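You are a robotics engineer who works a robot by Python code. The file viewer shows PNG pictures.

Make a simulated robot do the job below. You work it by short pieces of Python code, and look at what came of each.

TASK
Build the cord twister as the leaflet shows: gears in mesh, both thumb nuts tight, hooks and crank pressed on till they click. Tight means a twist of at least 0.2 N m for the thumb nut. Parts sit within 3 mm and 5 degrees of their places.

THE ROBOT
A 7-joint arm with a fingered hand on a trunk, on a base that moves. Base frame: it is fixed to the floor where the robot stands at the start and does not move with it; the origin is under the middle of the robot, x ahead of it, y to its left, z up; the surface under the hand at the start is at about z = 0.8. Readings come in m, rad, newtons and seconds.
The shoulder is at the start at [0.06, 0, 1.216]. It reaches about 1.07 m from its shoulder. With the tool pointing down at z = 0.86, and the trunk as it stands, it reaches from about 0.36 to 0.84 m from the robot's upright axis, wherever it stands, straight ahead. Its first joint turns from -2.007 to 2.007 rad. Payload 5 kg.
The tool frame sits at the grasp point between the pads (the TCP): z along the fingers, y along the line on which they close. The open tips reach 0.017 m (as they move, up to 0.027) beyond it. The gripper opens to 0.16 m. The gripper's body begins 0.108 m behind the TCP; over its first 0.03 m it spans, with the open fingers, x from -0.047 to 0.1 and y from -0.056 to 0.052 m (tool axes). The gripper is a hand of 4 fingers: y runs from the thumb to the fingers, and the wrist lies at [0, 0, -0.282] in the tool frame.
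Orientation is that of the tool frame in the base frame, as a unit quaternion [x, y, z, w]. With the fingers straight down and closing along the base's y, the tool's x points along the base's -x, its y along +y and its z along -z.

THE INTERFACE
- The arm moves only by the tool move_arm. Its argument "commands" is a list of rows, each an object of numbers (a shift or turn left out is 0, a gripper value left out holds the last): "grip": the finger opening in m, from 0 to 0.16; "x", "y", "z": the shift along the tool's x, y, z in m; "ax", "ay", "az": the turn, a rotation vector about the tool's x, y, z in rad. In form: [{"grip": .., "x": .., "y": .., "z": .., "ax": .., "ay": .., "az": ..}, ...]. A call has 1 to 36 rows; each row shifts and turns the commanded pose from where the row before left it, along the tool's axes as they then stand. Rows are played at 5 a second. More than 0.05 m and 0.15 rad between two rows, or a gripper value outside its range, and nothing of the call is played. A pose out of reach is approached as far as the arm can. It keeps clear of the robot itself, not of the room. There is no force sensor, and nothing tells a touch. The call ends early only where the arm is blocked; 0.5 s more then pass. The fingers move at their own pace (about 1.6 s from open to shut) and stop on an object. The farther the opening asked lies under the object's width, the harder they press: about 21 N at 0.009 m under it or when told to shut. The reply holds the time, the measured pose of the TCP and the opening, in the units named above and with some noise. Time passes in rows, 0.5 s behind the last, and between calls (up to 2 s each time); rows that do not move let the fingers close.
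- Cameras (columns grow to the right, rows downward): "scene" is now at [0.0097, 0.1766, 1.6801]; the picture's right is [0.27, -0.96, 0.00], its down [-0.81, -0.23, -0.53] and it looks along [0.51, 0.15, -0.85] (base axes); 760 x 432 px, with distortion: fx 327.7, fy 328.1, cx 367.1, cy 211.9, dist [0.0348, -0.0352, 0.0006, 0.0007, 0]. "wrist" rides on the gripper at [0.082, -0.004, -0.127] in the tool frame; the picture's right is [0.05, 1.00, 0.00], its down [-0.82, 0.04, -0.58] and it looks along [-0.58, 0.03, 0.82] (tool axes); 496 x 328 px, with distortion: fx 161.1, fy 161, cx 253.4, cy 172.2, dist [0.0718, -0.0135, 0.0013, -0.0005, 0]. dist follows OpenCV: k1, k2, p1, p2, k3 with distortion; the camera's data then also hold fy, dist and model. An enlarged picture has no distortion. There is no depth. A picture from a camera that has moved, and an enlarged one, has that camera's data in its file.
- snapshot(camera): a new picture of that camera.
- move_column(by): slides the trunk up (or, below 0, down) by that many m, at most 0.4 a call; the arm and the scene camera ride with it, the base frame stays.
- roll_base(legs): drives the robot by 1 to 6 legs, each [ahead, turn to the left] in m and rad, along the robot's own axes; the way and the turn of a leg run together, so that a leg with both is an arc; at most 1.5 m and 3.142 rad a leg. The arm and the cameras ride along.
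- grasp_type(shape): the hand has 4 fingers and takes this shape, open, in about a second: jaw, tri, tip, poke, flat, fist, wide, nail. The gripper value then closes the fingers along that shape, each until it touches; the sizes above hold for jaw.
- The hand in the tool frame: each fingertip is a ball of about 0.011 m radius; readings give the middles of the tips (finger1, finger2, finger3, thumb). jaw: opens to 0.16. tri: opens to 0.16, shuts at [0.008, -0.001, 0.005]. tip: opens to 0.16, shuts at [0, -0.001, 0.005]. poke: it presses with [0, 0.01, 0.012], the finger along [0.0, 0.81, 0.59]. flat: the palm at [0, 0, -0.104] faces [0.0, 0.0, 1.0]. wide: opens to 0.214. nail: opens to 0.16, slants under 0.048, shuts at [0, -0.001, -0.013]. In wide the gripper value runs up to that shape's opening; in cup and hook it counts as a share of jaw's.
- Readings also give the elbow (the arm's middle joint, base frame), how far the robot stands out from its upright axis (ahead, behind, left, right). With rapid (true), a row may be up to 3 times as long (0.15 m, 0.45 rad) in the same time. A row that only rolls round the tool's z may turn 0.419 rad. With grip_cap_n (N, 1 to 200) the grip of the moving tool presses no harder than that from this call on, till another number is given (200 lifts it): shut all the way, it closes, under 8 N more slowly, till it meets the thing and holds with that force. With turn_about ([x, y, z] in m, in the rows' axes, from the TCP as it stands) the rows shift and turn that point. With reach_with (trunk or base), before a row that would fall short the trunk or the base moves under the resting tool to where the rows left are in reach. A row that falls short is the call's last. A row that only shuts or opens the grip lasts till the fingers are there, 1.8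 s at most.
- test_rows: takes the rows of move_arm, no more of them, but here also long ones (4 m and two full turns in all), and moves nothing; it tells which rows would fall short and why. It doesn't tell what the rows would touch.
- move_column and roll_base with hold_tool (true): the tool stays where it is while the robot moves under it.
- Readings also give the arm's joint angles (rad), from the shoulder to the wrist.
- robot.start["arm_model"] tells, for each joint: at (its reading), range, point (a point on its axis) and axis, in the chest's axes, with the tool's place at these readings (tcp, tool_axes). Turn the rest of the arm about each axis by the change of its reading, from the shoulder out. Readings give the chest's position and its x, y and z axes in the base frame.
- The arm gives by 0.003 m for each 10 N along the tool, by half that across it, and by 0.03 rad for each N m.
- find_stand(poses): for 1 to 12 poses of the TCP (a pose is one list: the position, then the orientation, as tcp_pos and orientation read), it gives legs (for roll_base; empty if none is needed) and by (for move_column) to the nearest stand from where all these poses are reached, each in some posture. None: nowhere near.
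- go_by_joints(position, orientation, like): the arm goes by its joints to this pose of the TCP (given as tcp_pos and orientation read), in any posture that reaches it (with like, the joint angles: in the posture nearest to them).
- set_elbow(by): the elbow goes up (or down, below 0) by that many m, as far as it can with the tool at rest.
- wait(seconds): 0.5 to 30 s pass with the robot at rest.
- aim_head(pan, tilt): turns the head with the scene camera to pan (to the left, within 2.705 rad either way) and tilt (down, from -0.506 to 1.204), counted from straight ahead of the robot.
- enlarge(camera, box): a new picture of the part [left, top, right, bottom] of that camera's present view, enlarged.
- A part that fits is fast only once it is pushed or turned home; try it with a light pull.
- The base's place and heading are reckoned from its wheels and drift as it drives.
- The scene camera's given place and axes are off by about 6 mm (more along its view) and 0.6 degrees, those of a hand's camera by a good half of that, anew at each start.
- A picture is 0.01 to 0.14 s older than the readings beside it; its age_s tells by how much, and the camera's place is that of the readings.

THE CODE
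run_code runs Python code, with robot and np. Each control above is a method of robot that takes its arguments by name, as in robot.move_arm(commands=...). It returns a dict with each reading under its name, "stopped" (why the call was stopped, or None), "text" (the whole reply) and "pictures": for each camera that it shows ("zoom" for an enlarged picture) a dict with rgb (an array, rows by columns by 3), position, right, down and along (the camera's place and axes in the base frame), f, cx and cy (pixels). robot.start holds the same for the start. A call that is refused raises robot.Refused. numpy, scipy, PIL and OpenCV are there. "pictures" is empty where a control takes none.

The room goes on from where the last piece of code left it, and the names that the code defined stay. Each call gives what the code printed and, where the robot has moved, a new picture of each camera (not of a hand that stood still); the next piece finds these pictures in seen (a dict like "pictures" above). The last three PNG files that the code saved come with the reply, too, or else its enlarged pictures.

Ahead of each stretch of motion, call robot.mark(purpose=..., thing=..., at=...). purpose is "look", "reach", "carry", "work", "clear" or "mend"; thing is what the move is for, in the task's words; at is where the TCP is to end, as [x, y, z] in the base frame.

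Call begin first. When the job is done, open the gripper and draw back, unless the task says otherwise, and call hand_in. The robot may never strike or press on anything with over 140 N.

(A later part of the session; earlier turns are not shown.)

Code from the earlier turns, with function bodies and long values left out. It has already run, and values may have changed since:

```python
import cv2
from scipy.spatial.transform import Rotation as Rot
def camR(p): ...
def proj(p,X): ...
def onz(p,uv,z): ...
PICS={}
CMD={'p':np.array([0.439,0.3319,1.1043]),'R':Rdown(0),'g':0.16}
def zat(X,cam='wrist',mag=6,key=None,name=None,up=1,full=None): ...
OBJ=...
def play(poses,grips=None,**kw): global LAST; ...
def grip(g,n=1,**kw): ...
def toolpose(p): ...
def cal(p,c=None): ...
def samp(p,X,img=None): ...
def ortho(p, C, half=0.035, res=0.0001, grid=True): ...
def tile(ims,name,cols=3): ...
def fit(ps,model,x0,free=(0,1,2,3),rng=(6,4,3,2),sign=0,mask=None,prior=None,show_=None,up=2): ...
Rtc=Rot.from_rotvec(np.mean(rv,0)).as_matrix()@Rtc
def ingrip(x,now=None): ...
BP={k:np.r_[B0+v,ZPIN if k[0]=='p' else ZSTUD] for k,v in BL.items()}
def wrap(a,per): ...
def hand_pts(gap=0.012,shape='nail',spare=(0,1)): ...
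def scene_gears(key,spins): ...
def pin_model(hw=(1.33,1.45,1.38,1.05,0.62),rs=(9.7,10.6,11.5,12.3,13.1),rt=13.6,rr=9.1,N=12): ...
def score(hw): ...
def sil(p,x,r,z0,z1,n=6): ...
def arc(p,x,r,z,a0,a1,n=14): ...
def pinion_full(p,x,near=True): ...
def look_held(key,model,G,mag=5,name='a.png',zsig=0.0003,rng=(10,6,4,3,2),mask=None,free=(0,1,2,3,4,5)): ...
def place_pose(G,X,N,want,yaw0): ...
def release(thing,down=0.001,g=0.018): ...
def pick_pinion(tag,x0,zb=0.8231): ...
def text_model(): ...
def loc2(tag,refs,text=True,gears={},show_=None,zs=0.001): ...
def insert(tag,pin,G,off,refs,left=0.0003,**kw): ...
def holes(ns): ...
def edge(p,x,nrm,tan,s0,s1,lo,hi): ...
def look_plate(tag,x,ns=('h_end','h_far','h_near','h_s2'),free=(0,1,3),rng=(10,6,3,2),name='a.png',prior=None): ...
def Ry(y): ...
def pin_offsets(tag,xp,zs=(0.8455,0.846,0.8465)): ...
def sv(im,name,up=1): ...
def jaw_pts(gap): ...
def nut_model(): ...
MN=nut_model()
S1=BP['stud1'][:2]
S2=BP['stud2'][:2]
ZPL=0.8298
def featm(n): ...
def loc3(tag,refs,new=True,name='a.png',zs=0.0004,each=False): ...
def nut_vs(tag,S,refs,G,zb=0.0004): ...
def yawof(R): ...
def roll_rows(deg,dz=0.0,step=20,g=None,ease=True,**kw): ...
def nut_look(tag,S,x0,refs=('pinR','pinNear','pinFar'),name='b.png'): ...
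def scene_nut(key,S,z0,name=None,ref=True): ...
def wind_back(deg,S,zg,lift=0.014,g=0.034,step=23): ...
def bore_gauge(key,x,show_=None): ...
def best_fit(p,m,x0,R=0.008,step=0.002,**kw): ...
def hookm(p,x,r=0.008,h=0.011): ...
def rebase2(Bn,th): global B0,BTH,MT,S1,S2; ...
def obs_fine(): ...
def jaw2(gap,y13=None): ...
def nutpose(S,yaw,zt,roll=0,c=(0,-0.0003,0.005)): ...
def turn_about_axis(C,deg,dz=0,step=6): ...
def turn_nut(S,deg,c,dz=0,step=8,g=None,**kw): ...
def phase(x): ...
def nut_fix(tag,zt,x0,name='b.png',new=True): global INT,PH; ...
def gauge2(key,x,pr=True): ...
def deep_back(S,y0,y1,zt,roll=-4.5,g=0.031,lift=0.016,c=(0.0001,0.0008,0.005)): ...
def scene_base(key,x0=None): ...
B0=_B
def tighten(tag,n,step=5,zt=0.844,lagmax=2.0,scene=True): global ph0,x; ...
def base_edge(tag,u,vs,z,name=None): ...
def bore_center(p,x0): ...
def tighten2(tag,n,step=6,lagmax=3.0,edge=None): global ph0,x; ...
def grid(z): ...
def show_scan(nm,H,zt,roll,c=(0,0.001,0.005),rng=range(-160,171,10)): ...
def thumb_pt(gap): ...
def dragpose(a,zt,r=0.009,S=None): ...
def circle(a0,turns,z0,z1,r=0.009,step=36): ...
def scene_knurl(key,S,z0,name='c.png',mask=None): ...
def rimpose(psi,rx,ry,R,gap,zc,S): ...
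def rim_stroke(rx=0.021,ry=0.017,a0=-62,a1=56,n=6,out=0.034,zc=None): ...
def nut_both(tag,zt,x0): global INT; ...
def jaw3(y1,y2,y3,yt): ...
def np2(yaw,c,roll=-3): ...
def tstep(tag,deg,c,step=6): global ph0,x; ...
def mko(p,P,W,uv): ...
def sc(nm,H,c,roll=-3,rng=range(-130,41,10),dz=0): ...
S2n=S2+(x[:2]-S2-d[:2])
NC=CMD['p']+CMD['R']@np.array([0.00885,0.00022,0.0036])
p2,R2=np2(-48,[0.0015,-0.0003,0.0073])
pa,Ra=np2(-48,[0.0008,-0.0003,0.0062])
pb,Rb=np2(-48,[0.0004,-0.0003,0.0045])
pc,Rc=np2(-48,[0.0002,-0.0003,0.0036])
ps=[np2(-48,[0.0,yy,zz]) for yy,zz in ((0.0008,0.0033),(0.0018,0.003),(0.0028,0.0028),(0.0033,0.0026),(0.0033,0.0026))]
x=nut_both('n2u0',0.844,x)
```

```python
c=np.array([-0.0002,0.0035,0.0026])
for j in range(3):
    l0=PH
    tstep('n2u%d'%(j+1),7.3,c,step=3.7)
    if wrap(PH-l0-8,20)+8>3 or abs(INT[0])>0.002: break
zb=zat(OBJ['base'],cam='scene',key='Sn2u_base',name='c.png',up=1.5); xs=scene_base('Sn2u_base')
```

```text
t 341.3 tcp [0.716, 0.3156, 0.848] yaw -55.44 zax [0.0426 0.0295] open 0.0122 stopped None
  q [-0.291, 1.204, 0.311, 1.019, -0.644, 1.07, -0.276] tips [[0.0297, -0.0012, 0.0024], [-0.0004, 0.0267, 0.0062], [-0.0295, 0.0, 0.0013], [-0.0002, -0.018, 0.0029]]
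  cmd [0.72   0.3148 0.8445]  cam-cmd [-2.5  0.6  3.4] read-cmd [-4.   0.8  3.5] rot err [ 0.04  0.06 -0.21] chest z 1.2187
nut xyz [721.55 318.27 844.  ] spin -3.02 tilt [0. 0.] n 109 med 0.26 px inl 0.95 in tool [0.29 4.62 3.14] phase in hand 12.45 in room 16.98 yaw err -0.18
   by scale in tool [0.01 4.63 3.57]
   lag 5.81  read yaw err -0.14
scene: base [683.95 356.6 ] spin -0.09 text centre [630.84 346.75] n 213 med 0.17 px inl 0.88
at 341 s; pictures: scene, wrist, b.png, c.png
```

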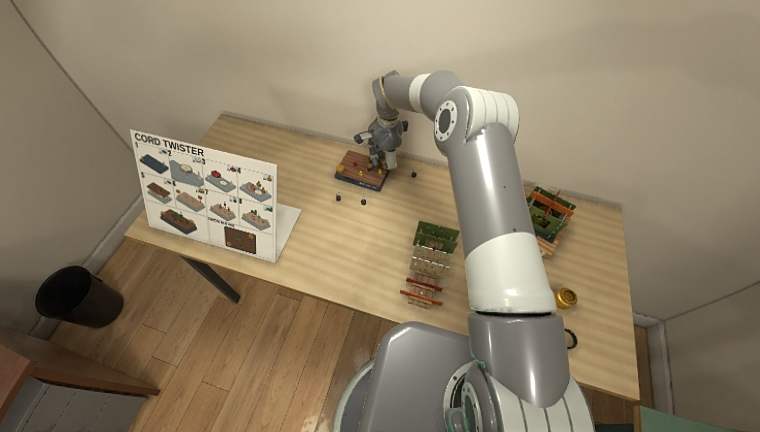

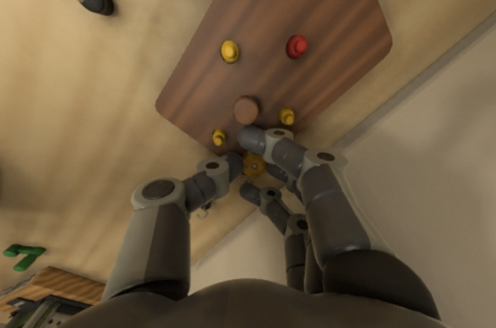

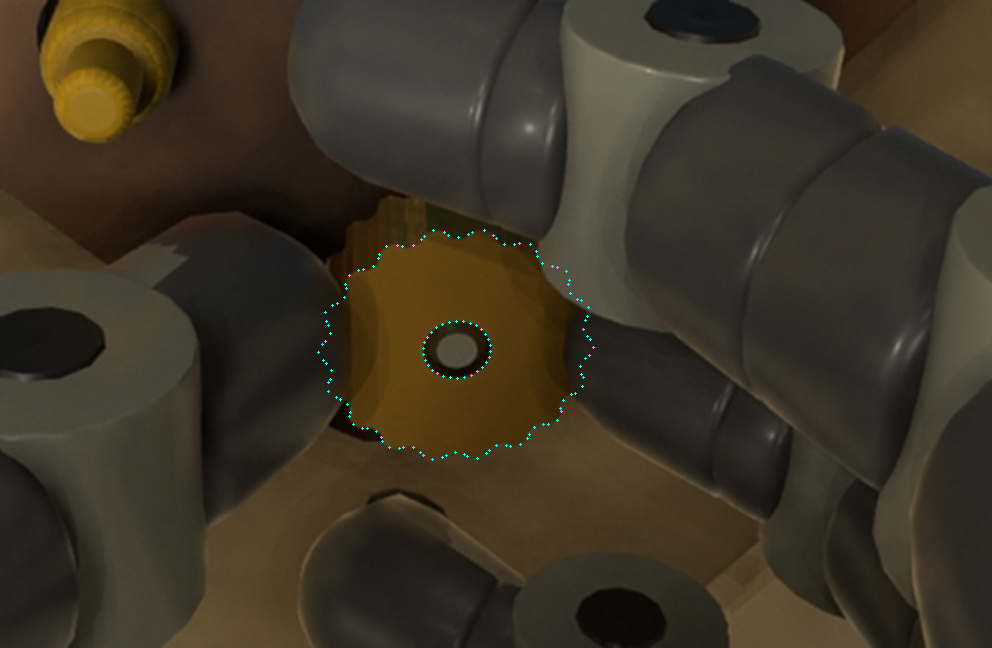

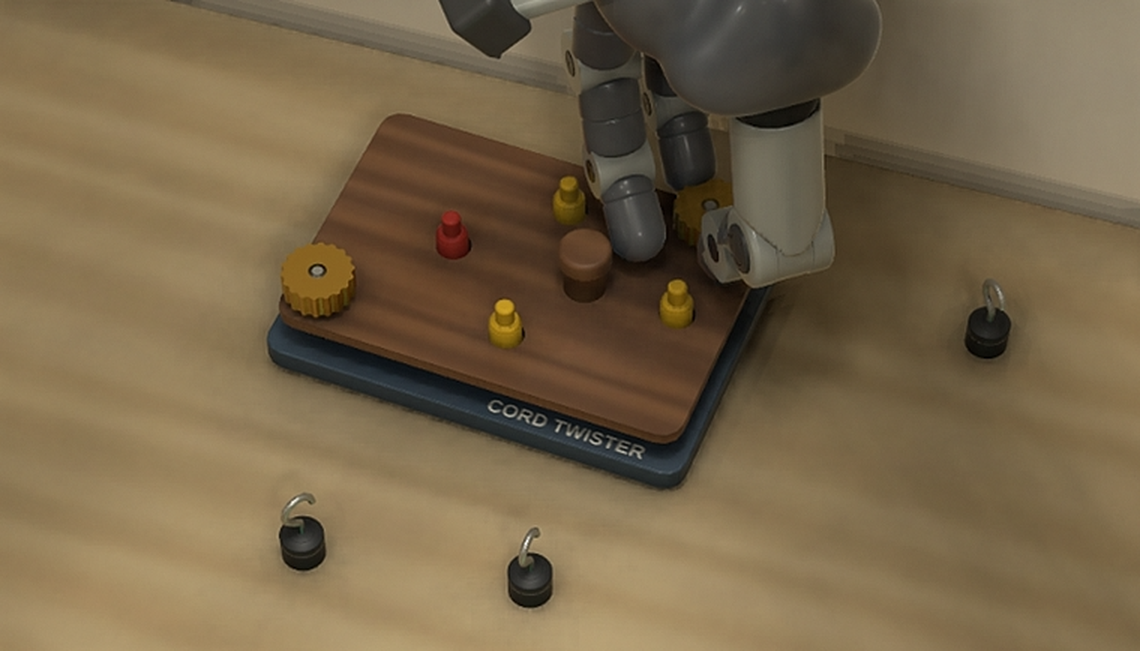

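```python
def rawyaw(n=12):
    q=[];pp=[]
    for j in range(n):
        r=robot.snapshot(camera='wrist'); w=r['pictures']['wrist']; R=camR(w)@Rtc.T; q.append(yawof(R))
    return np.mean(q),np.std(q)
r=robot.snapshot(camera='wrist'); print(r.keys()); print(r['text'][:600])
print(rawyaw(4), yawof(CMD['R']))
tstep('n2u2',7.3,c,step=3.7)
print(rawyaw(4), yawof(CMD['R']))
```

```text
dict_keys(['stopped', 'text', 'taken', 'pictures'])
taken
(np.float64(-55.510261016091604), np.float64(0.0)) -55.300000000000004
t 342.1 tcp [0.7158, 0.3159, 0.8483] yaw -62.67 zax [0.0468 0.023 ] open 0.0111 stopped None
  q [-0.307, 1.199, 0.284, 1.019, -0.62, 1.066, -0.155] tips [[0.0297, -0.0012, 0.0024], [-0.0003, 0.0253, 0.0071], [-0.0295, 0.0, 0.0013], [-0.0001, -0.0167, 0.0031]]
  cmd [0.7198 0.3152 0.8445]  cam-cmd [-3.6 -0.   3.7] read-cmd [-4.   0.7  3.8] rot err [-0.08  0.07 -0.1 ] chest z 1.2187
nut xyz [721.22 318.24 844.  ] spin 11.19 tilt [0. 0.] n 106 med 0.26 px inl 0.93 in tool [0.6  4.73 3.36] phase in hand 13.88 in room 11.19 yaw err -0.09
   by scale in tool [0.22 4.74 3.94]
   lag 1.42  read yaw err -0.07
(np.float64(-62.69926748811332), np.float64(0.0)) -62.60000000000001
at 342 s; pictures: scene, wrist, b.png
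```

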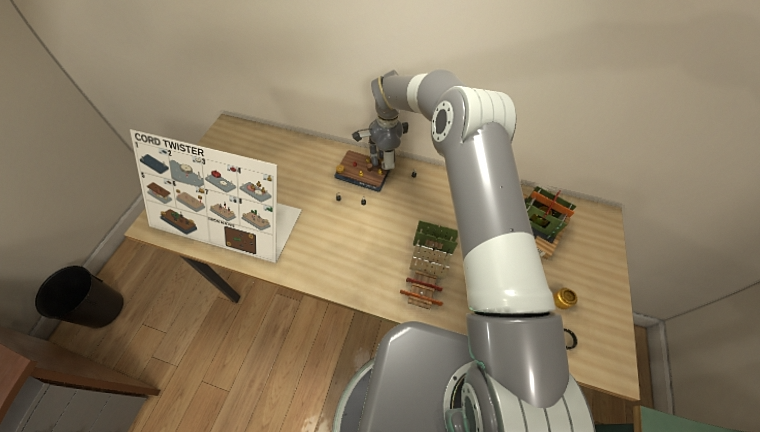

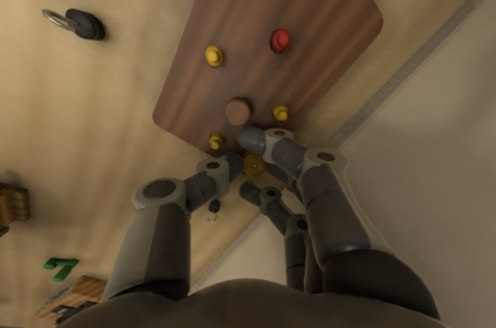

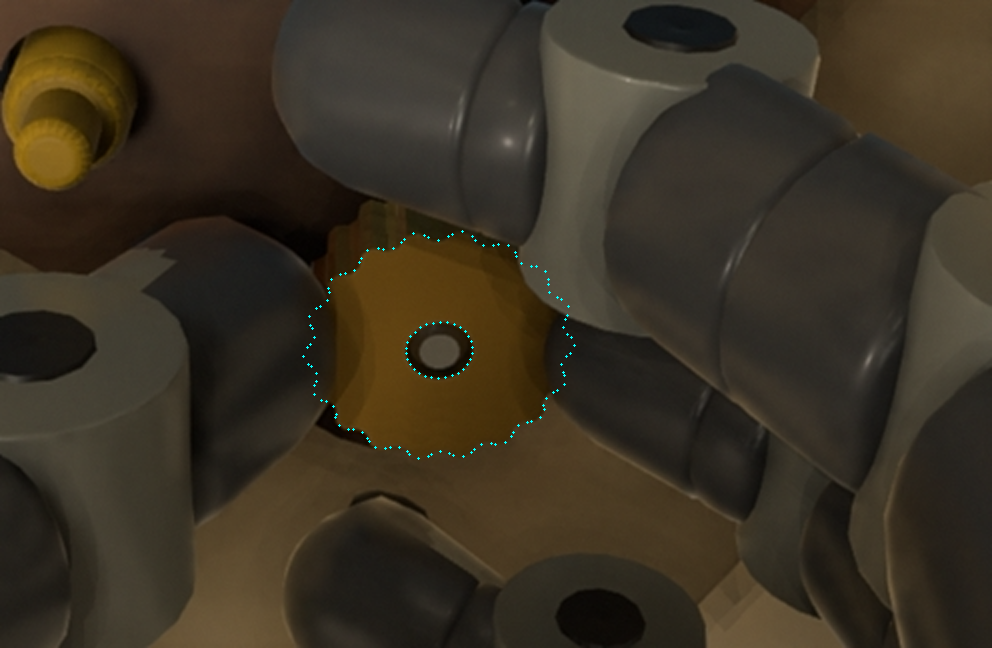

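```python
tstep('n2u3',8.0,c,step=4)
zb=zat(OBJ['base'],cam='scene',key='Sn2u3_base',name='c.png',up=1.5); xs=scene_base('Sn2u3_base')
```

```text
t 342.9 tcp [0.7156, 0.316, 0.8478] yaw -70.46 zax [0.0459 0.0165] open 0.0104 stopped None
  q [-0.326, 1.199, 0.257, 1.016, -0.597, 1.068, -0.028] tips [[0.03, -0.002, 0.002], [-0.0003, 0.0253, 0.0071], [-0.0296, -0.0014, 0.0023], [-0.0001, -0.0167, 0.0031]]
  cmd [0.7197 0.3157 0.8445]  cam-cmd [-3.6 -0.8  4.2] read-cmd [-4.1  0.3  3.3] rot err [-0.29  0.16  0.29] chest z 1.2187
nut xyz [721.48 317.73 844.  ] spin 8.79 tilt [0. 0.] n 104 med 0.25 px inl 0.90 in tool [0.56 4.82 3.37] phase in hand 19.16 in room 8.79 yaw err 0.23
   by scale in tool [0.23 4.83 3.87]
   lag 5.29  read yaw err 0.14
scene: base [684.02 356.54] spin -0.09 text centre [630.91 346.69] n 217 med 0.18 px inl 0.87
at 343 s; pictures: scene, wrist, b.png, c.png
```

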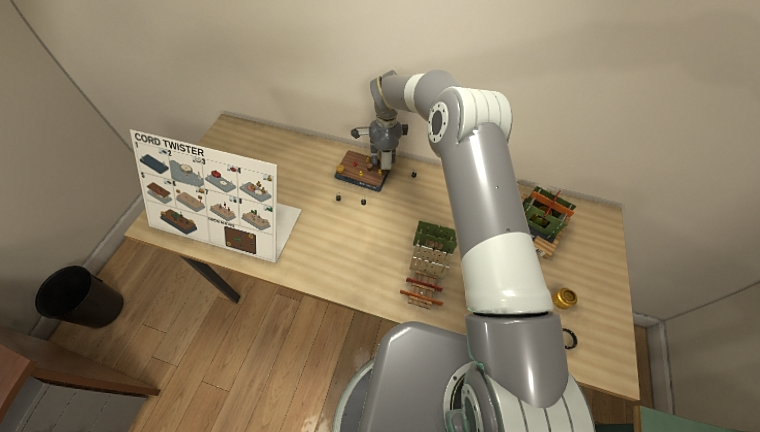

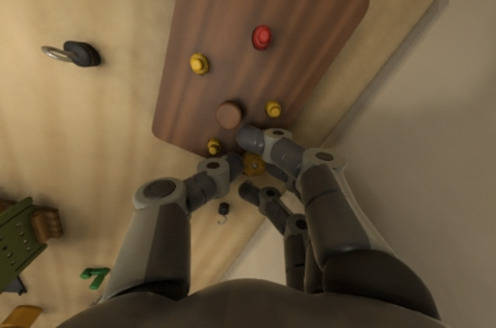

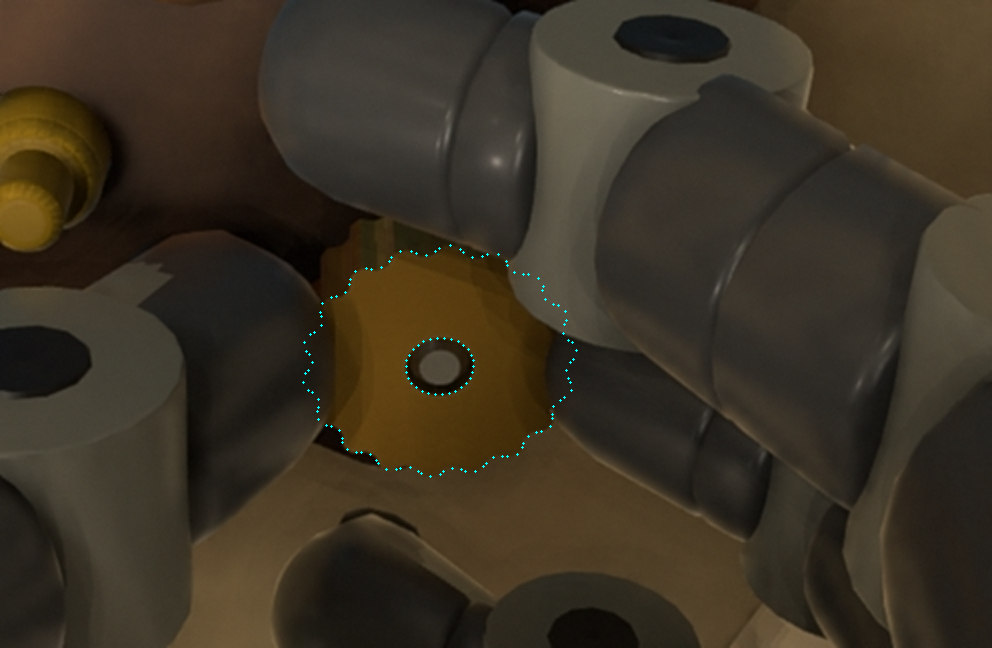

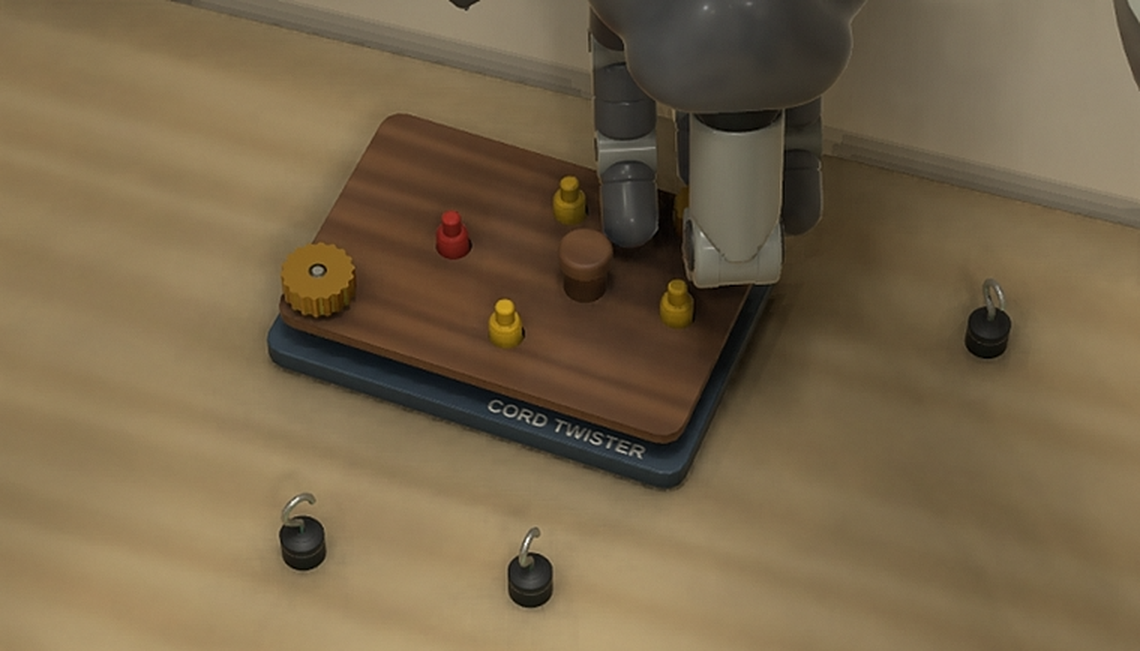

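```python
from scipy.optimize import least_squares
REFP={'red':np.r_[BP['pinR'][:2],0.843],'near':np.r_[BP['pinNear'][:2],0.843],'far':np.r_[BP['pinFar'][:2],0.843],'knob':np.r_[B0,0.8505],'h2':np.array([0.5663,0.3434,0.812]),'h3':np.array([0.7193,0.2087,0.812]),'crank':np.array([0.533,-0.037,0.8126])}
def shots():
    full=robot.snapshot(camera='wrist')['pictures']['wrist']; o={}
    for k,X in REFP.items():
        z=zat(X,full=full)
        if z is not None: o[k]=z
    return o
def relpose(A,B,half=0.009):
    """true turn of the hand between two sets of shots, from the pictures alone"""
    obs=[]
    for k in A:
        if k not in B: continue
        a,b=cal(A[k]),cal(B[k]); X=REFP[k]; ua=proj(a,X)[0]
        # warp B into A's view through the plane square to the ray at X
        d=X-np.array(a['position']); s=half/np.linalg.norm(d)*a['f']; s=int(np.clip(s,25,70))
        uu,vv=np.meshgrid(np.arange(-s-15,s+16)+ua[0],np.arange(-s-15,s+16)+ua[1])
        dr=np.stack([(uu-a['cx'])/a['f'],(vv-a['cy'])/a['f'],np.ones_like(uu)],-1)@camR(a).T
        W=np.array(a['position'])+dr*((X[2]-a['position'][2])/dr[...,2])[...,None]
        ia=samp(a,W).astype(np.float32)[15:-15,15:-15]; ib=samp(b,W).astype(np.float32)
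        m=cv2.matchTemplate(ib,ia,cv2.TM_CCOEFF_NORMED); j,i=np.unravel_index(m.argmax(),m.shape)
        if not(0<j<30 and 0<i<30): continue
        dx=i-15+0.5*(m[j,i-1]-m[j,i+1])/(m[j,i-1]-2*m[j,i]+m[j,i+1]); dy=j-15+0.5*(m[j-1,i]-m[j+1,i])/(m[j-1,i]-2*m[j,i]+m[j+1,i])
        Xb=onz(a,ua+[dx,dy],X[2]); obs.append((k,X,proj(b,Xb)[0],b,m.max()))
    tA,RA=toolpose(list(A.values())[0]); tB,RB=toolpose(list(B.values())[0])
    def res(v):
        Q=Rot.from_rotvec(v[3:]).as_matrix(); r=[]
        for k,X,u,b,_ in obs: r+=list(proj(b,tB+Q.T@(X-tB-v[:3]))[0]-u)
        return np.r_[r,v[:3]/0.01]
    s=least_squares(res,np.zeros(6),x_scale=1e-3); R2=Rot.from_rotvec(s.x[3:]).as_matrix()@RB
    print([ (o[0],round(float(o[4]),2)) for o in obs],'rms px %.2f'%np.sqrt(np.mean(s.fun[:-3]**2)),'turn deg',np.degrees(Rot.from_matrix(R2@RA.T).as_rotvec()).round(3),'shift',((tB+s.x[:3]-tA)*1000).round(2))
SA=shots()
yw=yawof(CMD['R']); ps=[np2(yw,[-0.0002,yy,zz]) for yy,zz in ((0.0025,0.003),(0.001,0.0035),(0.0,0.004),(-0.0003,0.0042))]
play(ps,None,grip_cap_n=1)
SB=shots(); relpose(SA,SB)
x=nut_both('n2u4',0.844,x)
```

```text
t 344.2 tcp [0.7209, 0.3167, 0.8488] yaw -70.53 zax [0.0448 0.0149] open 0.0125 stopped None
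  q [-0.33, 1.21, 0.253, 0.986, -0.599, 1.091, -0.038] tips [[0.0297, 0.0059, 0.0054], [0.0003, 0.0232, 0.0062], [-0.0299, 0.0069, 0.0051], [0.0001, -0.0224, 0.0037]]
  cmd [0.7232 0.317  0.8463]  cam-cmd [-2.7 -0.4  3.4] read-cmd [-2.3 -0.3  2.5] rot err [-0.29  0.25  0.08] chest z 1.2187
[('red', 0.95), ('near', 0.99), ('far', 0.97), ('knob', 0.99), ('h2', 0.98), ('h3', 1.0), ('crank', 1.0)] rms px 0.28 turn deg [-0.138  0.051 -0.176] shift [3.69 1.18 1.35]
nut xyz [722.05 317.85 844.  ] spin 8.46 tilt [0. 0.] n 120 med 0.31 px inl 0.90 in tool [0.86 0.74 4.38] phase in hand 18.98 in room 8.46 yaw err 0.08
   by scale in tool [0.47 0.73 5.01]
at 344 s; pictures: scene, wrist, b.png
```

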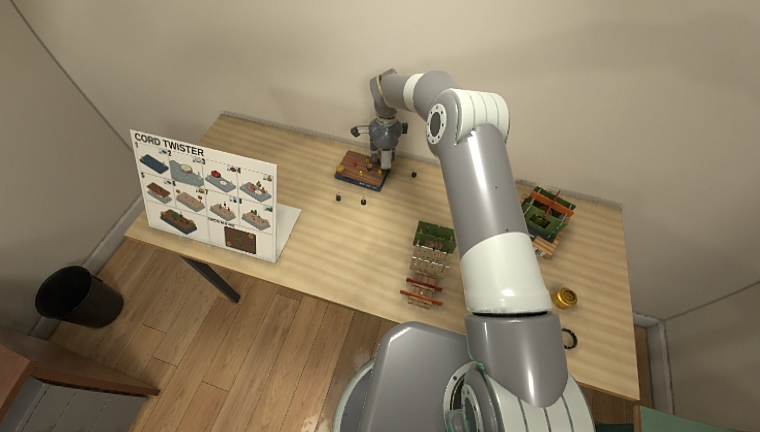

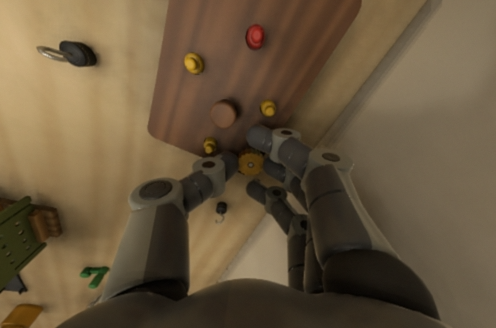

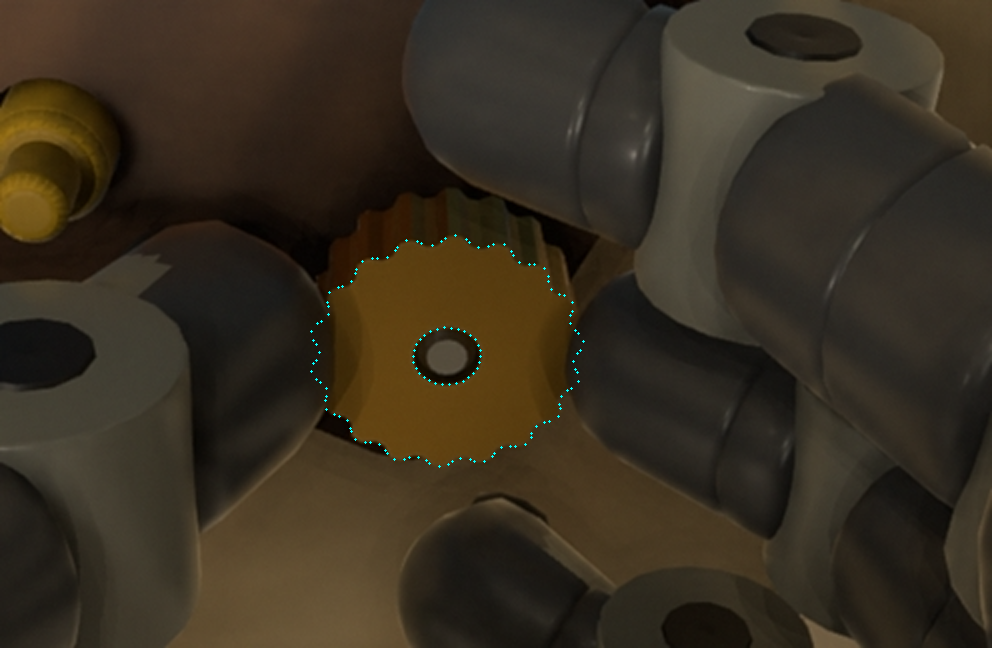

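```python
grip(0.027,1)
SC_=shots(); relpose(SB,SC_); relpose(SA,SC_)
x=nut_both('n2u5',0.844,x); h=gauge2('Wn2u5_nut',x)
print(robot.start['arm_model'])
```

```text
t 345.5 tcp [0.7197, 0.3179, 0.8501] yaw -70.62 zax [0.0471 0.0181] open 0.0321 stopped None
  q [-0.33, 1.21, 0.255, 0.986, -0.597, 1.089, -0.037] tips [[0.03, 0.023, 0.0059], [0.0011, 0.0251, 0.0062], [-0.0302, 0.0231, 0.0057], [0.0005, -0.031, 0.0038]]
  cmd [0.7232 0.317  0.8463]  cam-cmd [-2.4 -0.2  2.2] read-cmd [-3.5  0.9  3.8] rot err [-0.19  0.22 -0.09] chest z 1.2187
[('red', 1.0), ('near', 1.0), ('far', 0.98), ('knob', 0.99), ('h2', 0.99), ('h3', 1.0), ('crank', 1.0)] rms px 0.18 turn deg [ 0.107 -0.053 -0.078] shift [ 0.55  0.81 -0.32]
[('red', 0.95), ('near', 0.99), ('far', 0.95), ('knob', 0.99), ('h2', 0.96), ('h3', 0.99), ('crank', 1.0)] rms px 0.28 turn deg [-0.047 -0.033 -0.255] shift [4.23 1.98 1.02]
nut xyz [721.25 317.31 844.  ] spin 8.96 tilt [0. 0.] n 138 med 0.17 px inl 0.98 in tool [ 0.04 -0.04  4.38] phase in hand 19.61 in room 8.96 yaw err -0.06
   by scale in tool [ 0.02 -0.05  4.41]
  Wn2u5_nut: nut top above stud -0.20 mm (r 2.02 err 0.019 lateral 0.01)
{'at': [-0.40945, 0.32795, 0.36722, 1.85302, -0.45448, 1.15576, -1.05016], 'range': [[-1.95477, 1.95477], [-0.31416, 2.70526], [-2.56563, 2.56563], [0.03491, 2.56563], [-2.86234, 2.86234], [-2.86234, 2.86234], [-3.00197, 3.00197]], 'point': [[0.06, -0.0002, -0.0999], [0.06, -0.0002, 0.0001], [0.0942, 0.0147, 0.1099], [0.2007, 0.0763, 0.3545], [0.2895, 0.1665, 0.3176], [0.439, 0.3318, 0.17], [0.439, 0.3318, 0.1]], 'axis': [[0.0, 0.0002, -1.0], [-0.3981, 0.9173, 0.0001], [0.2954, 0.1281, 0.9467], [-0.6834, 0.7209, 0.1157], [0.5589, 0.6185, -0.5523], [-0.4307, 0.7514, -0.5], [0.0001, 0.0003, -1.0]], 'slides': [False, False, False, False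, False, False, False], 'tcp': [0.439, 0.3319, -0.1117], 'tool_axes': [[-1.0, -0.0001, -0.0001], [-0.0001, 1.0, 0.0003], [0.0001, 0.0003, -1.0]]}
at 346 s; pictures: scene, wrist, b.png
```

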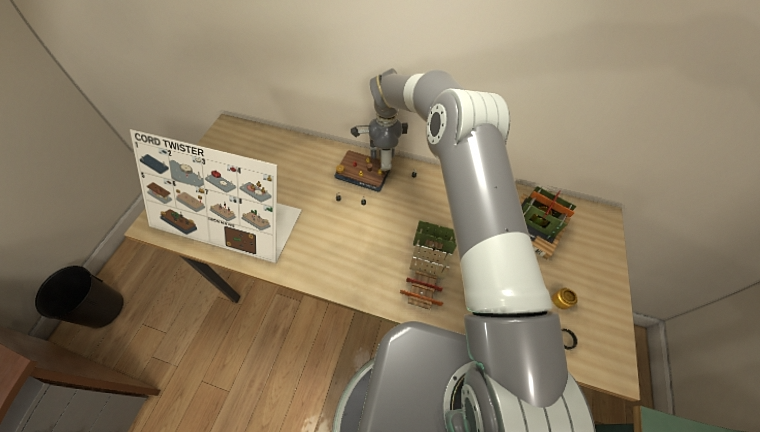

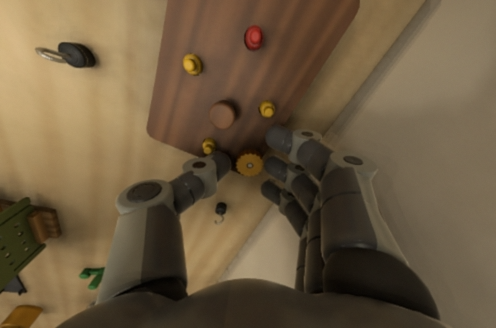

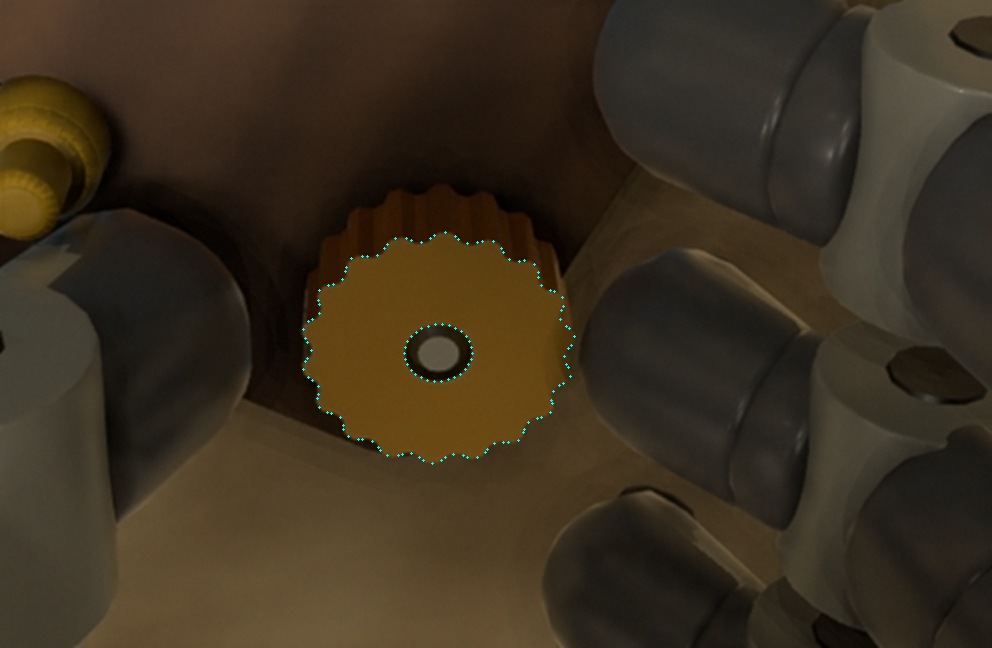

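```python
ks=[k for k in PICS if k.endswith('_nut')]; print(len(ks)); 
rows=[]
for k in ks:
    try:
        z=PICS[k]; p=cal(z); t,R=toolpose(z)
        S=S1 if t[1]>0.39 else S2
        if np.linalg.norm(t[:2]-S)>0.06: continue
        # height guess from the tool
        xb=bore_center(p,np.r_[S,0.844]) 
        best=None
        for s in (0,5,10,15):
            xx=xb.copy(); xx[3]=np.radians(s); xx,i=fit(p,MN,xx,free=(3,),rng=(5,3)); xx,i=fit(p,MN,xx,free=(0,1,3),rng=(2,2)); s_=float(i.split()[-1])*int(i.split()[1])
            if best is None or s_>best[0]: best=(s_,xx,i)
        _,xx,i=best
        h=gauge2(k,xx,pr=False)
        print(k,'S1' if S is S1 else 'S2','yaw %.1f'%yawof(R),'phase %.1f'%(np.degrees(xx[3])%20),'h %.2f'%(h*1000),'in tool',(ingrip(xx,(t,R))[0]*1000).round(1),i)
    except Exception as e: print(k,'-',str(e)[:40])
```

```text
aw 99.8 phase 17.2 h 1.99 in tool [-0.7 -0.8  3.9] n 137 med 0.57 px inl 0.70
Wby_nut S1 yaw 110.3 phase 10.7 h 1.35 in tool [7.9 0.2 3.2] n 125 med 0.23 px inl 0.92
Wbz_nut S1 yaw 109.8 phase 10.6 h 1.36 in tool [ 3.5 -0.1  3.8] n 138 med 0.43 px inl 0.88
Wca_nut S1 yaw -122.2 phase 10.1 h 1.35 in tool [-0.7 -1.   2.6] n 138 med 0.61 px inl 0.61
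Wcb_nut S1 yaw -122.2 phase 10.0 h 1.31 in tool [-0.4 -0.1  2.5] n 131 med 0.39 px inl 0.74
Wcc_nut S1 yaw -134.1 phase 18.7 h 1.31 in tool [-0.5  1.2  2.3] n 122 med 0.46 px inl 0.85
Wcd_nut S1 yaw 153.8 phase 6.8 h 1.10 in tool [-0.2  1.   2.4] n 123 med 0.37 px inl 0.96
Wce_nut S1 yaw 100.0 phase 6.7 h 1.12 in tool [-0.3  0.9  3.8] n 136 med 0.24 px inl 0.97
Wcf_nut S1 yaw 99.9 phase 6.8 h 1.13 in tool [0.1 0.3 3. ] n 131 med 0.10 px inl 0.98
Wcg0_nut S1 yaw -30.3 phase 1.3 h 0.74 in tool [-0.   0.9  3.2] n 127 med 0.25 px inl 0.94
Wcg1_nut S1 yaw -100.3 phase 2.0 h 0.66 in tool [-2.   0.1  3.4] n 120 med 0.16 px inl 0.94
Wch_nut S1 yaw -123.1 phase 1.3 h 0.64 in tool [-1.6  0.6  2.3] n 138 med 0.26 px inl 0.99
Wci_nut S1 yaw -123.1 phase 1.2 h 0.63 in tool [0.1 1.7 2.2] n 132 med 0.25 px inl 0.94
Wcj0_nut S1 yaw -133.0 phase 13.1 h 0.61 in tool [-0.  3.  2.] n 121 med 0.26 px inl 0.96
Wcj1_nut S1 yaw -143.3 phase 2.9 h 0.59 in tool [0.  3.2 2.3] n 121 med 0.36 px inl 0.90
Wcj2_nut S1 yaw -153.1 phase 13.2 h 0.55 in tool [0.3 3.4 1.6] n 117 med 0.20 px inl 0.98
Wcj3_nut S1 yaw -162.9 phase 3.6 h 0.53 in tool [0.3 3.2 1.9] n 121 med 0.32 px inl 0.95
Wcj4_nut S1 yaw -173.3 phase 13.4 h 0.53 in tool [0.5 2.9 1.7] n 117 med 0.17 px inl 0.97
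Wcj5_nut S1 yaw 176.9 phase 3.8 h 0.49 in tool [0.6 3.  1.6] n 116 med 0.15 px inl 0.98
Wcj6_nut S1 yaw 167.0 phase 13.9 h 0.47 in tool [0.2 3.1 2.2] n 119 med 0.34 px inl 0.97
Wck_nut S1 yaw 144.9 phase 11.9 h 0.41 in tool [0.6 3.  1.4] n 114 med 0.13 px inl 0.98
Wcl_nut S1 yaw -68.0 phase 12.0 h 0.40 in tool [0.1 1.7 1.7] n 136 med 0.14 px inl 0.95
Wcm_nut S1 yaw -68.1 phase 12.0 h 0.42 in tool [-0.   1.5  2.4] n 134 med 0.19 px inl 0.99
Wcn0_nut S1 yaw -83.9 phase 16.9 h 0.33 in tool [-0.4  3.4  2.1] n 121 med 0.26 px inl 0.94
Wcn1_nut S1 yaw -100.2 phase 0.8 h 0.30 in tool [0.1 3.7 1.9] n 113 med 0.25 px inl 0.92
Wcn2_nut S1 yaw -116.0 phase 5.0 h 0.29 in tool [-0.   3.8  2.3] n 120 med 0.33 px inl 0.93
Wcn3_nut S1 yaw -132.0 phase 9.0 h 0.23 in tool [0.3 3.9 1.3] n 121 med 0.10 px inl 0.99
Wcn4_nut S1 yaw -148.1 phase 12.9 h 0.16 in tool [-0.1  3.8  2.4] n 121 med 0.28 px inl 0.98
Wcn5_nut S1 yaw -164.5 phase 16.5 h 0.16 in tool [0.2 3.6 1.7] n 120 med 0.11 px inl 0.99
Wcn6_nut S1 yaw 179.8 phase 0.7 h 0.26 in tool [-0.   3.7  2.1] n 119 med 0.23 px inl 1.00
Wcn7_nut S1 yaw 163.6 phase 4.6 h 0.06 in tool [-0.1  3.6  2.1] n 123 med 0.33 px inl 0.98
Wcn8_nut S1 yaw 148.0 phase 9.0 h 0.02 in tool [0.1 3.3 2.1] n 119 med 0.24 px inl 0.97
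Wco_nut S1 yaw -68.3 phase 9.0 h -0.01 in tool [-0.9  1.1  2. ] n 135 med 0.18 px inl 0.94
Wcp_nut S1 yaw -68.4 phase 8.9 h -0.03 in tool [0.4 2.  2.4] n 133 med 0.14 px inl 0.97
Wcq0_nut S1 yaw -80.3 phase 8.8 h -0.04 in tool [-0.   3.1  1.7] n 115 med 0.13 px inl 0.95
Wcr0_nut S1 yaw -85.8 phase 5.7 h -0.03 in tool [-0.3  3.8  2. ] n 117 med 0.17 px inl 0.95
Wcs_nut S1 yaw -86.2 phase 5.4 h 0.01 in tool [0.2 4.7 1.5] n 111 med 0.12 px inl 0.92
Wct0_nut S1 yaw -91.3 phase 1.1 h -0.04 in tool [-0.2  4.9  1.8] n 110 med 0.13 px inl 0.93
Wct1_nut S1 yaw -95.9 phase 17.1 h -0.06 in tool [-0.7  5.   2.3] n 112 med 0.19 px inl 0.91
Wct2_nut S1 yaw -100.7 phase 12.4 h -0.07 in tool [-0.5  5.1  2.1] n 108 med 0.13 px inl 0.93
Wcu0_nut S1 yaw -105.6 phase 7.7 h -0.10 in tool [-0.3  5.2  1.9] n 105 med 0.12 px inl 0.91
Wcu1_nut S1 yaw -111.2 phase 2.4 h -0.09 in tool [-0.7  5.2  2.4] n 106 med 0.14 px inl 0.90
Wcu2_nut S1 yaw -115.9 phase 17.9 h -0.10 in tool [-0.6  5.2  2.4] n 110 med 0.16 px inl 0.94
Wcu3_nut S1 yaw -121.0 phase 13.3 h -0.11 in tool [-0.7  5.3  2.2] n 106 med 0.14 px inl 0.89
Wcv00_nut S1 yaw -127.1 phase 7.9 h -0.06 in tool [-0.4  5.3  2.1] n 103 med 0.13 px inl 0.94
Wcv10_nut S1 yaw -133.1 phase 2.8 h -0.16 in tool [-0.3  5.4  2.1] n 105 med 0.11 px inl 0.92
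Wcv20_nut S1 yaw -139.1 phase 17.5 h -0.14 in tool [-0.5  5.4  2.5] n 102 med 0.12 px inl 0.94
Wcw00_nut S1 yaw -144.9 phase 13.0 h -0.18 in tool [-0.3  5.5  2.5] n 110 med 0.12 px inl 0.88
Wcw10_nut S1 yaw -150.6 phase 8.6 h -0.17 in tool [-0.5  5.5  2.3] n 102 med 0.13 px inl 0.93
Wcw20_nut S1 yaw -156.8 phase 5.0 h -0.17 in tool [-0.1  5.5  2.1] n 105 med 0.21 px inl 0.92
Wcw30_nut S1 yaw -162.6 phase 1.6 h -0.18 in tool [0.2 5.6 1.9] n 102 med 0.28 px inl 0.96
Wcw40_nut S1 yaw -168.8 phase 16.9 h -0.18 in tool [0.7 5.3 2. ] n 102 med 0.24 px inl 0.93
Wcw50_nut S1 yaw -174.5 phase 12.4 h -0.18 in tool [0.5 5.4 2.1] n 107 med 0.21 px inl 0.96
Wcx00_nut S1 yaw 179.4 phase 11.3 h -0.11 in tool [0.9 5.4 2.1] n 105 med 0.27 px inl 0.93
Wcy_nut S1 yaw 179.1 phase 12.0 h -0.22 in tool [1.5 2.6 1.7] n 138 med 0.08 px inl 1.00
Wdj_nut S2 yaw -40.1 phase 1.4 h 2.77 in tool [ 4.7 -2.2 49.1] n 47 med 0.54 px inl 0.68
Wdk_nut S2 yaw -40.2 phase 14.6 h -0.18 in tool [-10.6   0.7  19.5] n 61 med 0.79 px inl 0.52
Wdl_nut S2 yaw -40.1 phase 15.0 h 0.04 in tool [-9.8  0.7 18.2] n 57 med 0.62 px inl 0.61
Wdm_nut S2 yaw -40.1 phase 7.5 h 1.37 in tool [-2.7  1.1  7.4] n 98 med 0.46 px inl 0.71
Wdn_nut S2 yaw -73.1 phase 8.5 h -0.26 in tool [-2.1  1.   7.2] n 101 med 0.64 px inl 0.70
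Wdo_nut S2 yaw -9.8 phase 17.4 h 0.89 in tool [-44.6 -36.5  26.3] n 55 med 0.57 px inl 0.60
Wdq_nut S2 yaw -10.0 phase 1.5 h 2.24 in tool [-11.6 -53.1  16. ] n 59 med 0.53 px inl 0.64
Wdr_nut S2 yaw 1.0 phase 13.7 h 3.56 in tool [ 21.2 -35.2  10.9] n 89 med 0.45 px inl 0.76
Wds_nut S2 yaw 1.4 phase 12.3 h 3.30 in tool [ 21.2 -35.9   8.3] n 97 med 0.60 px inl 0.64
Wdt_nut S2 yaw 1.4 phase 10.4 h 2.66 in tool [ 24.  -41.1   7. ] n 90 med 0.49 px inl 0.70
Wdu_nut S2 yaw 1.4 phase 19.8 h 2.01 in tool [ 24.6 -39.8   7.1] n 138 med 1.06 px inl 0.47
Wdv_nut S2 yaw 1.4 phase 9.3 h 1.32 in tool [ 26.6 -39.7   6.5] n 138 med 0.29 px inl 0.98
Wdw_nut S2 yaw 1.3 phase 2.0 h 0.56 in tool [ 25.2 -39.8   7.8] n 138 med 0.13 px inl 0.99
Wdx_nut S2 yaw 1.4 phase 17.6 h 0.08 in tool [ 25.4 -38.9   5.8] n 138 med 0.18 px inl 0.99
Wdy0_nut S2 yaw 1.3 phase 11.8 h -0.15 in tool [ 25.9 -39.8   7.9] n 138 med 0.13 px inl 1.00
Wdy1_nut S2 yaw 1.4 phase 3.8 h -0.16 in tool [ 25.6 -38.5   7.6] n 138 med 0.30 px inl 1.00
Wdz_nut S2 yaw -42.0 phase 3.7 h -0.14 in tool [-0.5  2.4 14.1] n 136 med 0.20 px inl 0.94
Wea_nut S2 yaw -16.2 phase 3.9 h -0.15 in tool [7.1 0.2 3.9] n 138 med 0.23 px inl 0.99
Web_nut S2 yaw -16.3 phase 3.8 h -0.19 in tool [8.7 0.8 3. ] n 117 med 0.28 px inl 0.94
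Wn2t0_nut S2 yaw -16.4 phase 3.7 h -0.15 in tool [9.  2.8 2.6] n 91 med 0.27 px inl 0.90
Wn2t1_nut S2 yaw -33.6 phase 15.0 h -0.20 in tool [10.6  4.2  3. ] n 93 med 0.25 px inl 0.92
Wn2t2_nut S2 yaw -49.1 phase 14.7 h 1.77 in tool [ 8.2 22.3  3.9] n 29 med 0.41 px inl 0.79
Wn2r0_nut S2 yaw -49.0 phase 17.8 h -0.14 in tool [9.  0.2 3.4] n 136 med 0.30 px inl 0.99
Wn2r1_nut S2 yaw -48.0 phase 17.6 h -0.20 in tool [4.9 0.9 2.7] n 135 med 0.47 px inl 0.95
Wn2r2_nut S2 yaw -47.8 phase 17.8 h -0.19 in tool [4.3 1.8 3.4] n 133 med 0.14 px inl 0.98
Wn2r3_nut S2 yaw -48.2 phase 17.8 h -0.08 in tool [ 1.5 -0.2  6.3] n 136 med 0.40 px inl 0.98
Wn2r4_nut S2 yaw -48.2 phase 17.7 h -0.17 in tool [1.  0.4 4.4] n 134 med 0.33 px inl 0.92
Wn2u0_nut S2 yaw -48.3 phase 18.3 h -0.13 in tool [0.7 4.4 3.1] n 112 med 0.32 px inl 0.96
Wn2u1_nut S2 yaw -55.5 phase 17.0 h -0.19 in tool [0.3 4.6 3.1] n 109 med 0.26 px inl 0.95
Wn2u2_nut S2 yaw -62.7 phase 11.2 h -0.20 in tool [0.6 4.7 3.4] n 106 med 0.26 px inl 0.93
Wn2u3_nut S2 yaw -70.4 phase 8.8 h -0.20 in tool [0.6 4.8 3.4] n 104 med 0.25 px inl 0.90
Wn2u4_nut S2 yaw -70.5 phase 8.5 h -0.20 in tool [0.9 0.7 4.4] n 120 med 0.31 px inl 0.90
Wn2u5_nut S2 yaw -70.7 phase 9.0 h -0.20 in tool [ 0.  -0.   4.4] n 138 med 0.17 px inl 0.98
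at 346 s; pictures: none, as the robot has not moved
```

```python
ims=[]
for k in ('Wcu2_nut','Wcw50_nut','Wcx00_nut','Wcy_nut','Wn2u3_nut','Wn2u5_nut'):
    z=PICS[k]; p=cal(z); t,R=toolpose(z); S=S1 if t[1]>0.39 else S2
    xb=bore_center(p,np.r_[S,0.844]); best=None
    for s in (0,5,10,15):
        xx=xb.copy(); xx[3]=np.radians(s); xx,i=fit(p,MN,xx,free=(3,),rng=(5,3)); xx,i=fit(p,MN,xx,free=(0,1,2,3),rng=(3,2,2)); s_=float(i.split()[-1])*int(i.split()[1])
        if best is None or s_>best[0]: best=(s_,xx,i)
    _,xx,i=best; v=xx[:3]-np.array(p['position']); xx[:3]+=v/v[2]*0.0004
    print(k,'by scale',(ingrip(xx,(t,R))[0]*1000).round(2),'up in tool',(R.T@[0,0,1.]).round(3),'tcp z %.4f'%t[2])
    ims.append(np.clip(z['rgb']*1.6,0,255).astype(np.uint8))
tile(ims,'a.png',3)
```

```text
Wcu2_nut by scale [-0.16  5.18  1.69] up in tool [-0.002  0.085 -0.996] tcp z 0.8459
Wcw50_nut by scale [0.17 5.4  2.57] up in tool [ 0.     0.078 -0.997] tcp z 0.8457
Wcx00_nut by scale [0.54 5.44 2.65] up in tool [-0.002  0.085 -0.996] tcp z 0.8457
Wcy_nut by scale [1.74 2.64 1.32] up in tool [-0.003  0.084 -0.996] tcp z 0.8455
Wn2u3_nut by scale [0.23 4.83 3.87] up in tool [-0.001  0.05  -0.999] tcp z 0.8471
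Wn2u5_nut by scale [ 0.02 -0.05  4.41] up in tool [-0.     0.05  -0.999] tcp z 0.8484
at 346 s; pictures: a.png
```

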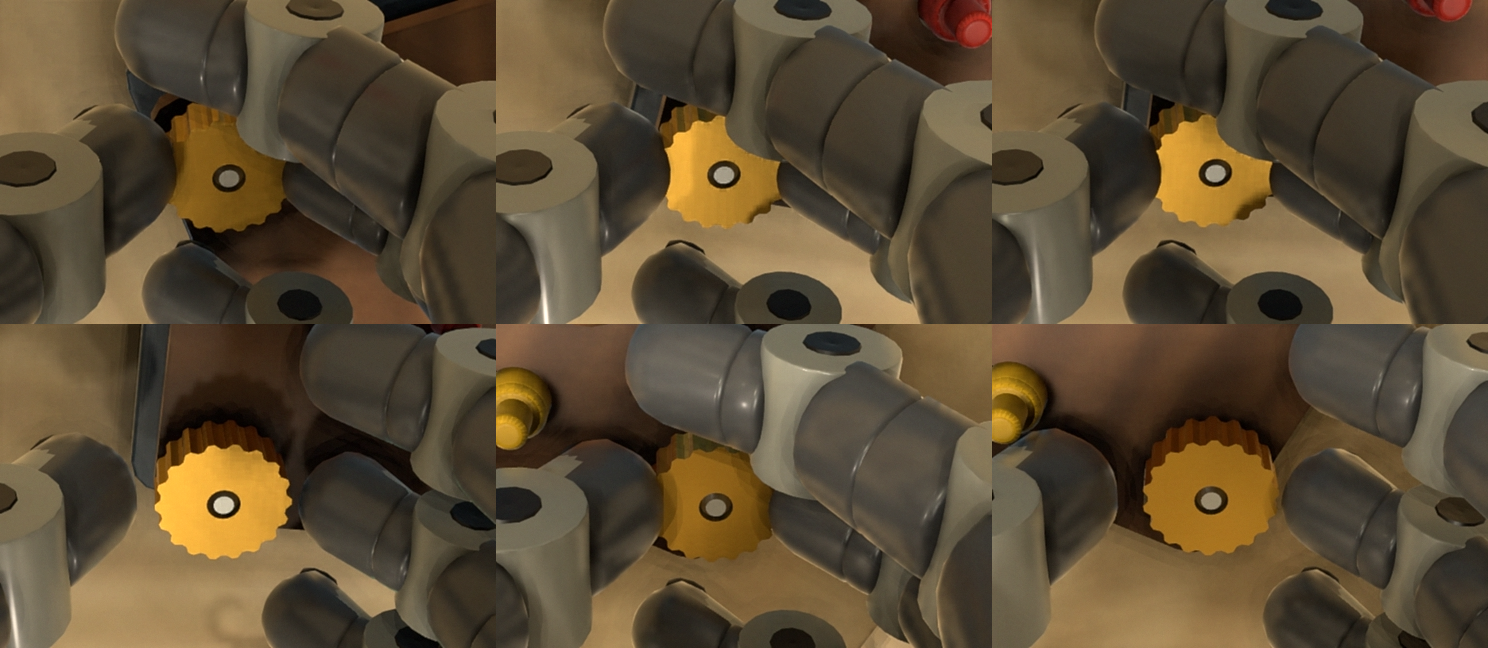

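```python
sc('tip open',hand_pts(0.035,'tip',(0,1,2)),(0,-0.001,0.002),roll=-5,rng=range(-35,51,5))
sc('tip shut',hand_pts(0.026,'tip',(0,1,2)),(0,0.005,0.002),roll=-5,rng=range(-35,51,5))
sc('tip shut',hand_pts(0.032,'tip',(0,1,2)),(0,0.001,0.002),roll=-5,rng=range(-35,51,5))
full=robot.snapshot(camera='wrist')['pictures']['wrist']
z=zat(np.r_[S2n,0.83],mag=3,full=full); p=cal(z)
im=ortho(p,np.r_[x[:2],ZPL],half=0.04,res=0.0001); im=np.clip(im*2.0,0,255).astype(np.uint8)
for r_ in (135,150,175,200): cv2.circle(im,(400,400),r_,(0,255,255),1)
sv(im,'a.png',1)
```

```text
tip open -35:-24(wall) -30:-16(wall) -25:-7(wall) -20:2(wall) -15:8 -10:5 -5:3 0:-1(red_top) 5:-1(red_top) 10:2(pinFar_top) 15:4 20:3 25:1(knob) 30:-2(knob) 35:-4(knob) 40:-5(knob) 45:-5(knob) 50:-5(knob)
tip shut -35:-20(wall) -30:-13(wall) -25:-5(wall) -20:4 -15:13 -10:7 -5:-0(red_top) 0:-4(red_top) 5:-4(red_top) 10:2(red_top) 15:9 20:7 25:1(pinNear_top) 30:-2(pinNear_top) 35:-4(red_top) 40:-4(red_top) 45:1(red_top) 50:2(knob)
tip shut -35:-23(wall) -30:-15(wall) -25:-6(wall) -20:3(wall) -15:9 -10:7 -5:2(red_top) 0:-2(red_top) 5:-2(red_top) 10:3(red_top) 15:6 20:5 25:2(knob) 30:-0(knob) 35:-3(red_top) 40:-3(knob) 45:-3(knob) 50:-3(knob)
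at 346 s; pictures: a.png
```

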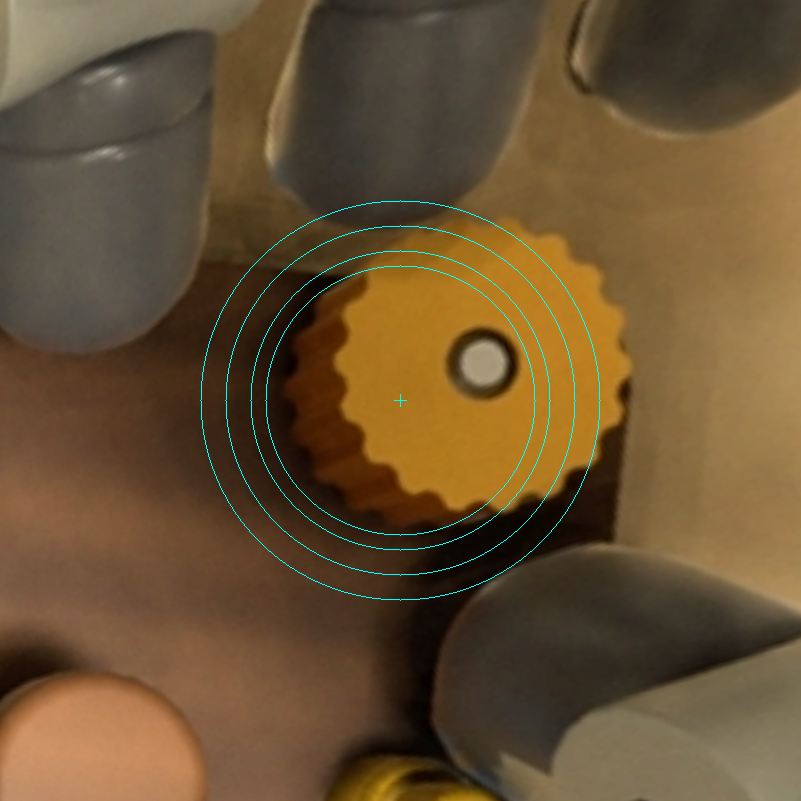

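```python
NC=0.5*NC+0.5*(CMD['p']+CMD['R']@np.array([0.00003,-0.00005,0.0044])); print(NC)
ps=[np2(y_,c_) for y_,c_ in ((-67,(0.0005,0,0.0062)),(-61,(0.001,0,0.007)),(-55,(0.0013,0,0.007)),(-51.5,(0.0013,0,0.0068)))]
ps+=[np2(-51,c_) for c_ in ((0.0008,0,0.0062),(0.0004,0,0.0045),(0.0002,0,0.0036),(0.0002,0,0.0034))]
robot.mark(purpose='reach',thing='thumb nut',at=[float(v) for v in ps[-1][0]])
play(ps,[0.027]*4+[0.0]*4,grip_cap_n=3)
x=nut_both('n2v0',0.844,x)
```

```text
[0.7232 0.3169 0.842 ]
t 347.6 tcp [0.72, 0.3164, 0.8494] yaw -50.97 zax [0.0371 0.0266] open 0.0153 stopped None
  q [-0.286, 1.218, 0.337, 0.984, -0.679, 1.11, -0.363] tips [[0.0294, 0.0079, 0.0058], [0.0001, 0.024, 0.0071], [-0.0302, 0.0085, 0.006], [0.0001, -0.0237, 0.004]]
  cmd [0.7232 0.3166 0.8454]  cam-cmd [-4.2  0.6  3.1] read-cmd [-3.2 -0.2  4. ] rot err [-0.29  0.41 -0.04] chest z 1.2164
nut xyz [720.8  317.67 844.  ] spin 8.99 tilt [0. 0.] n 135 med 0.33 px inl 0.96 in tool [0.6  0.55 3.87] phase in hand 0.00 in room 8.99 yaw err -0.01
   by scale in tool [0.26 0.56 4.42]
at 348 s; pictures: scene, wrist, b.png
```

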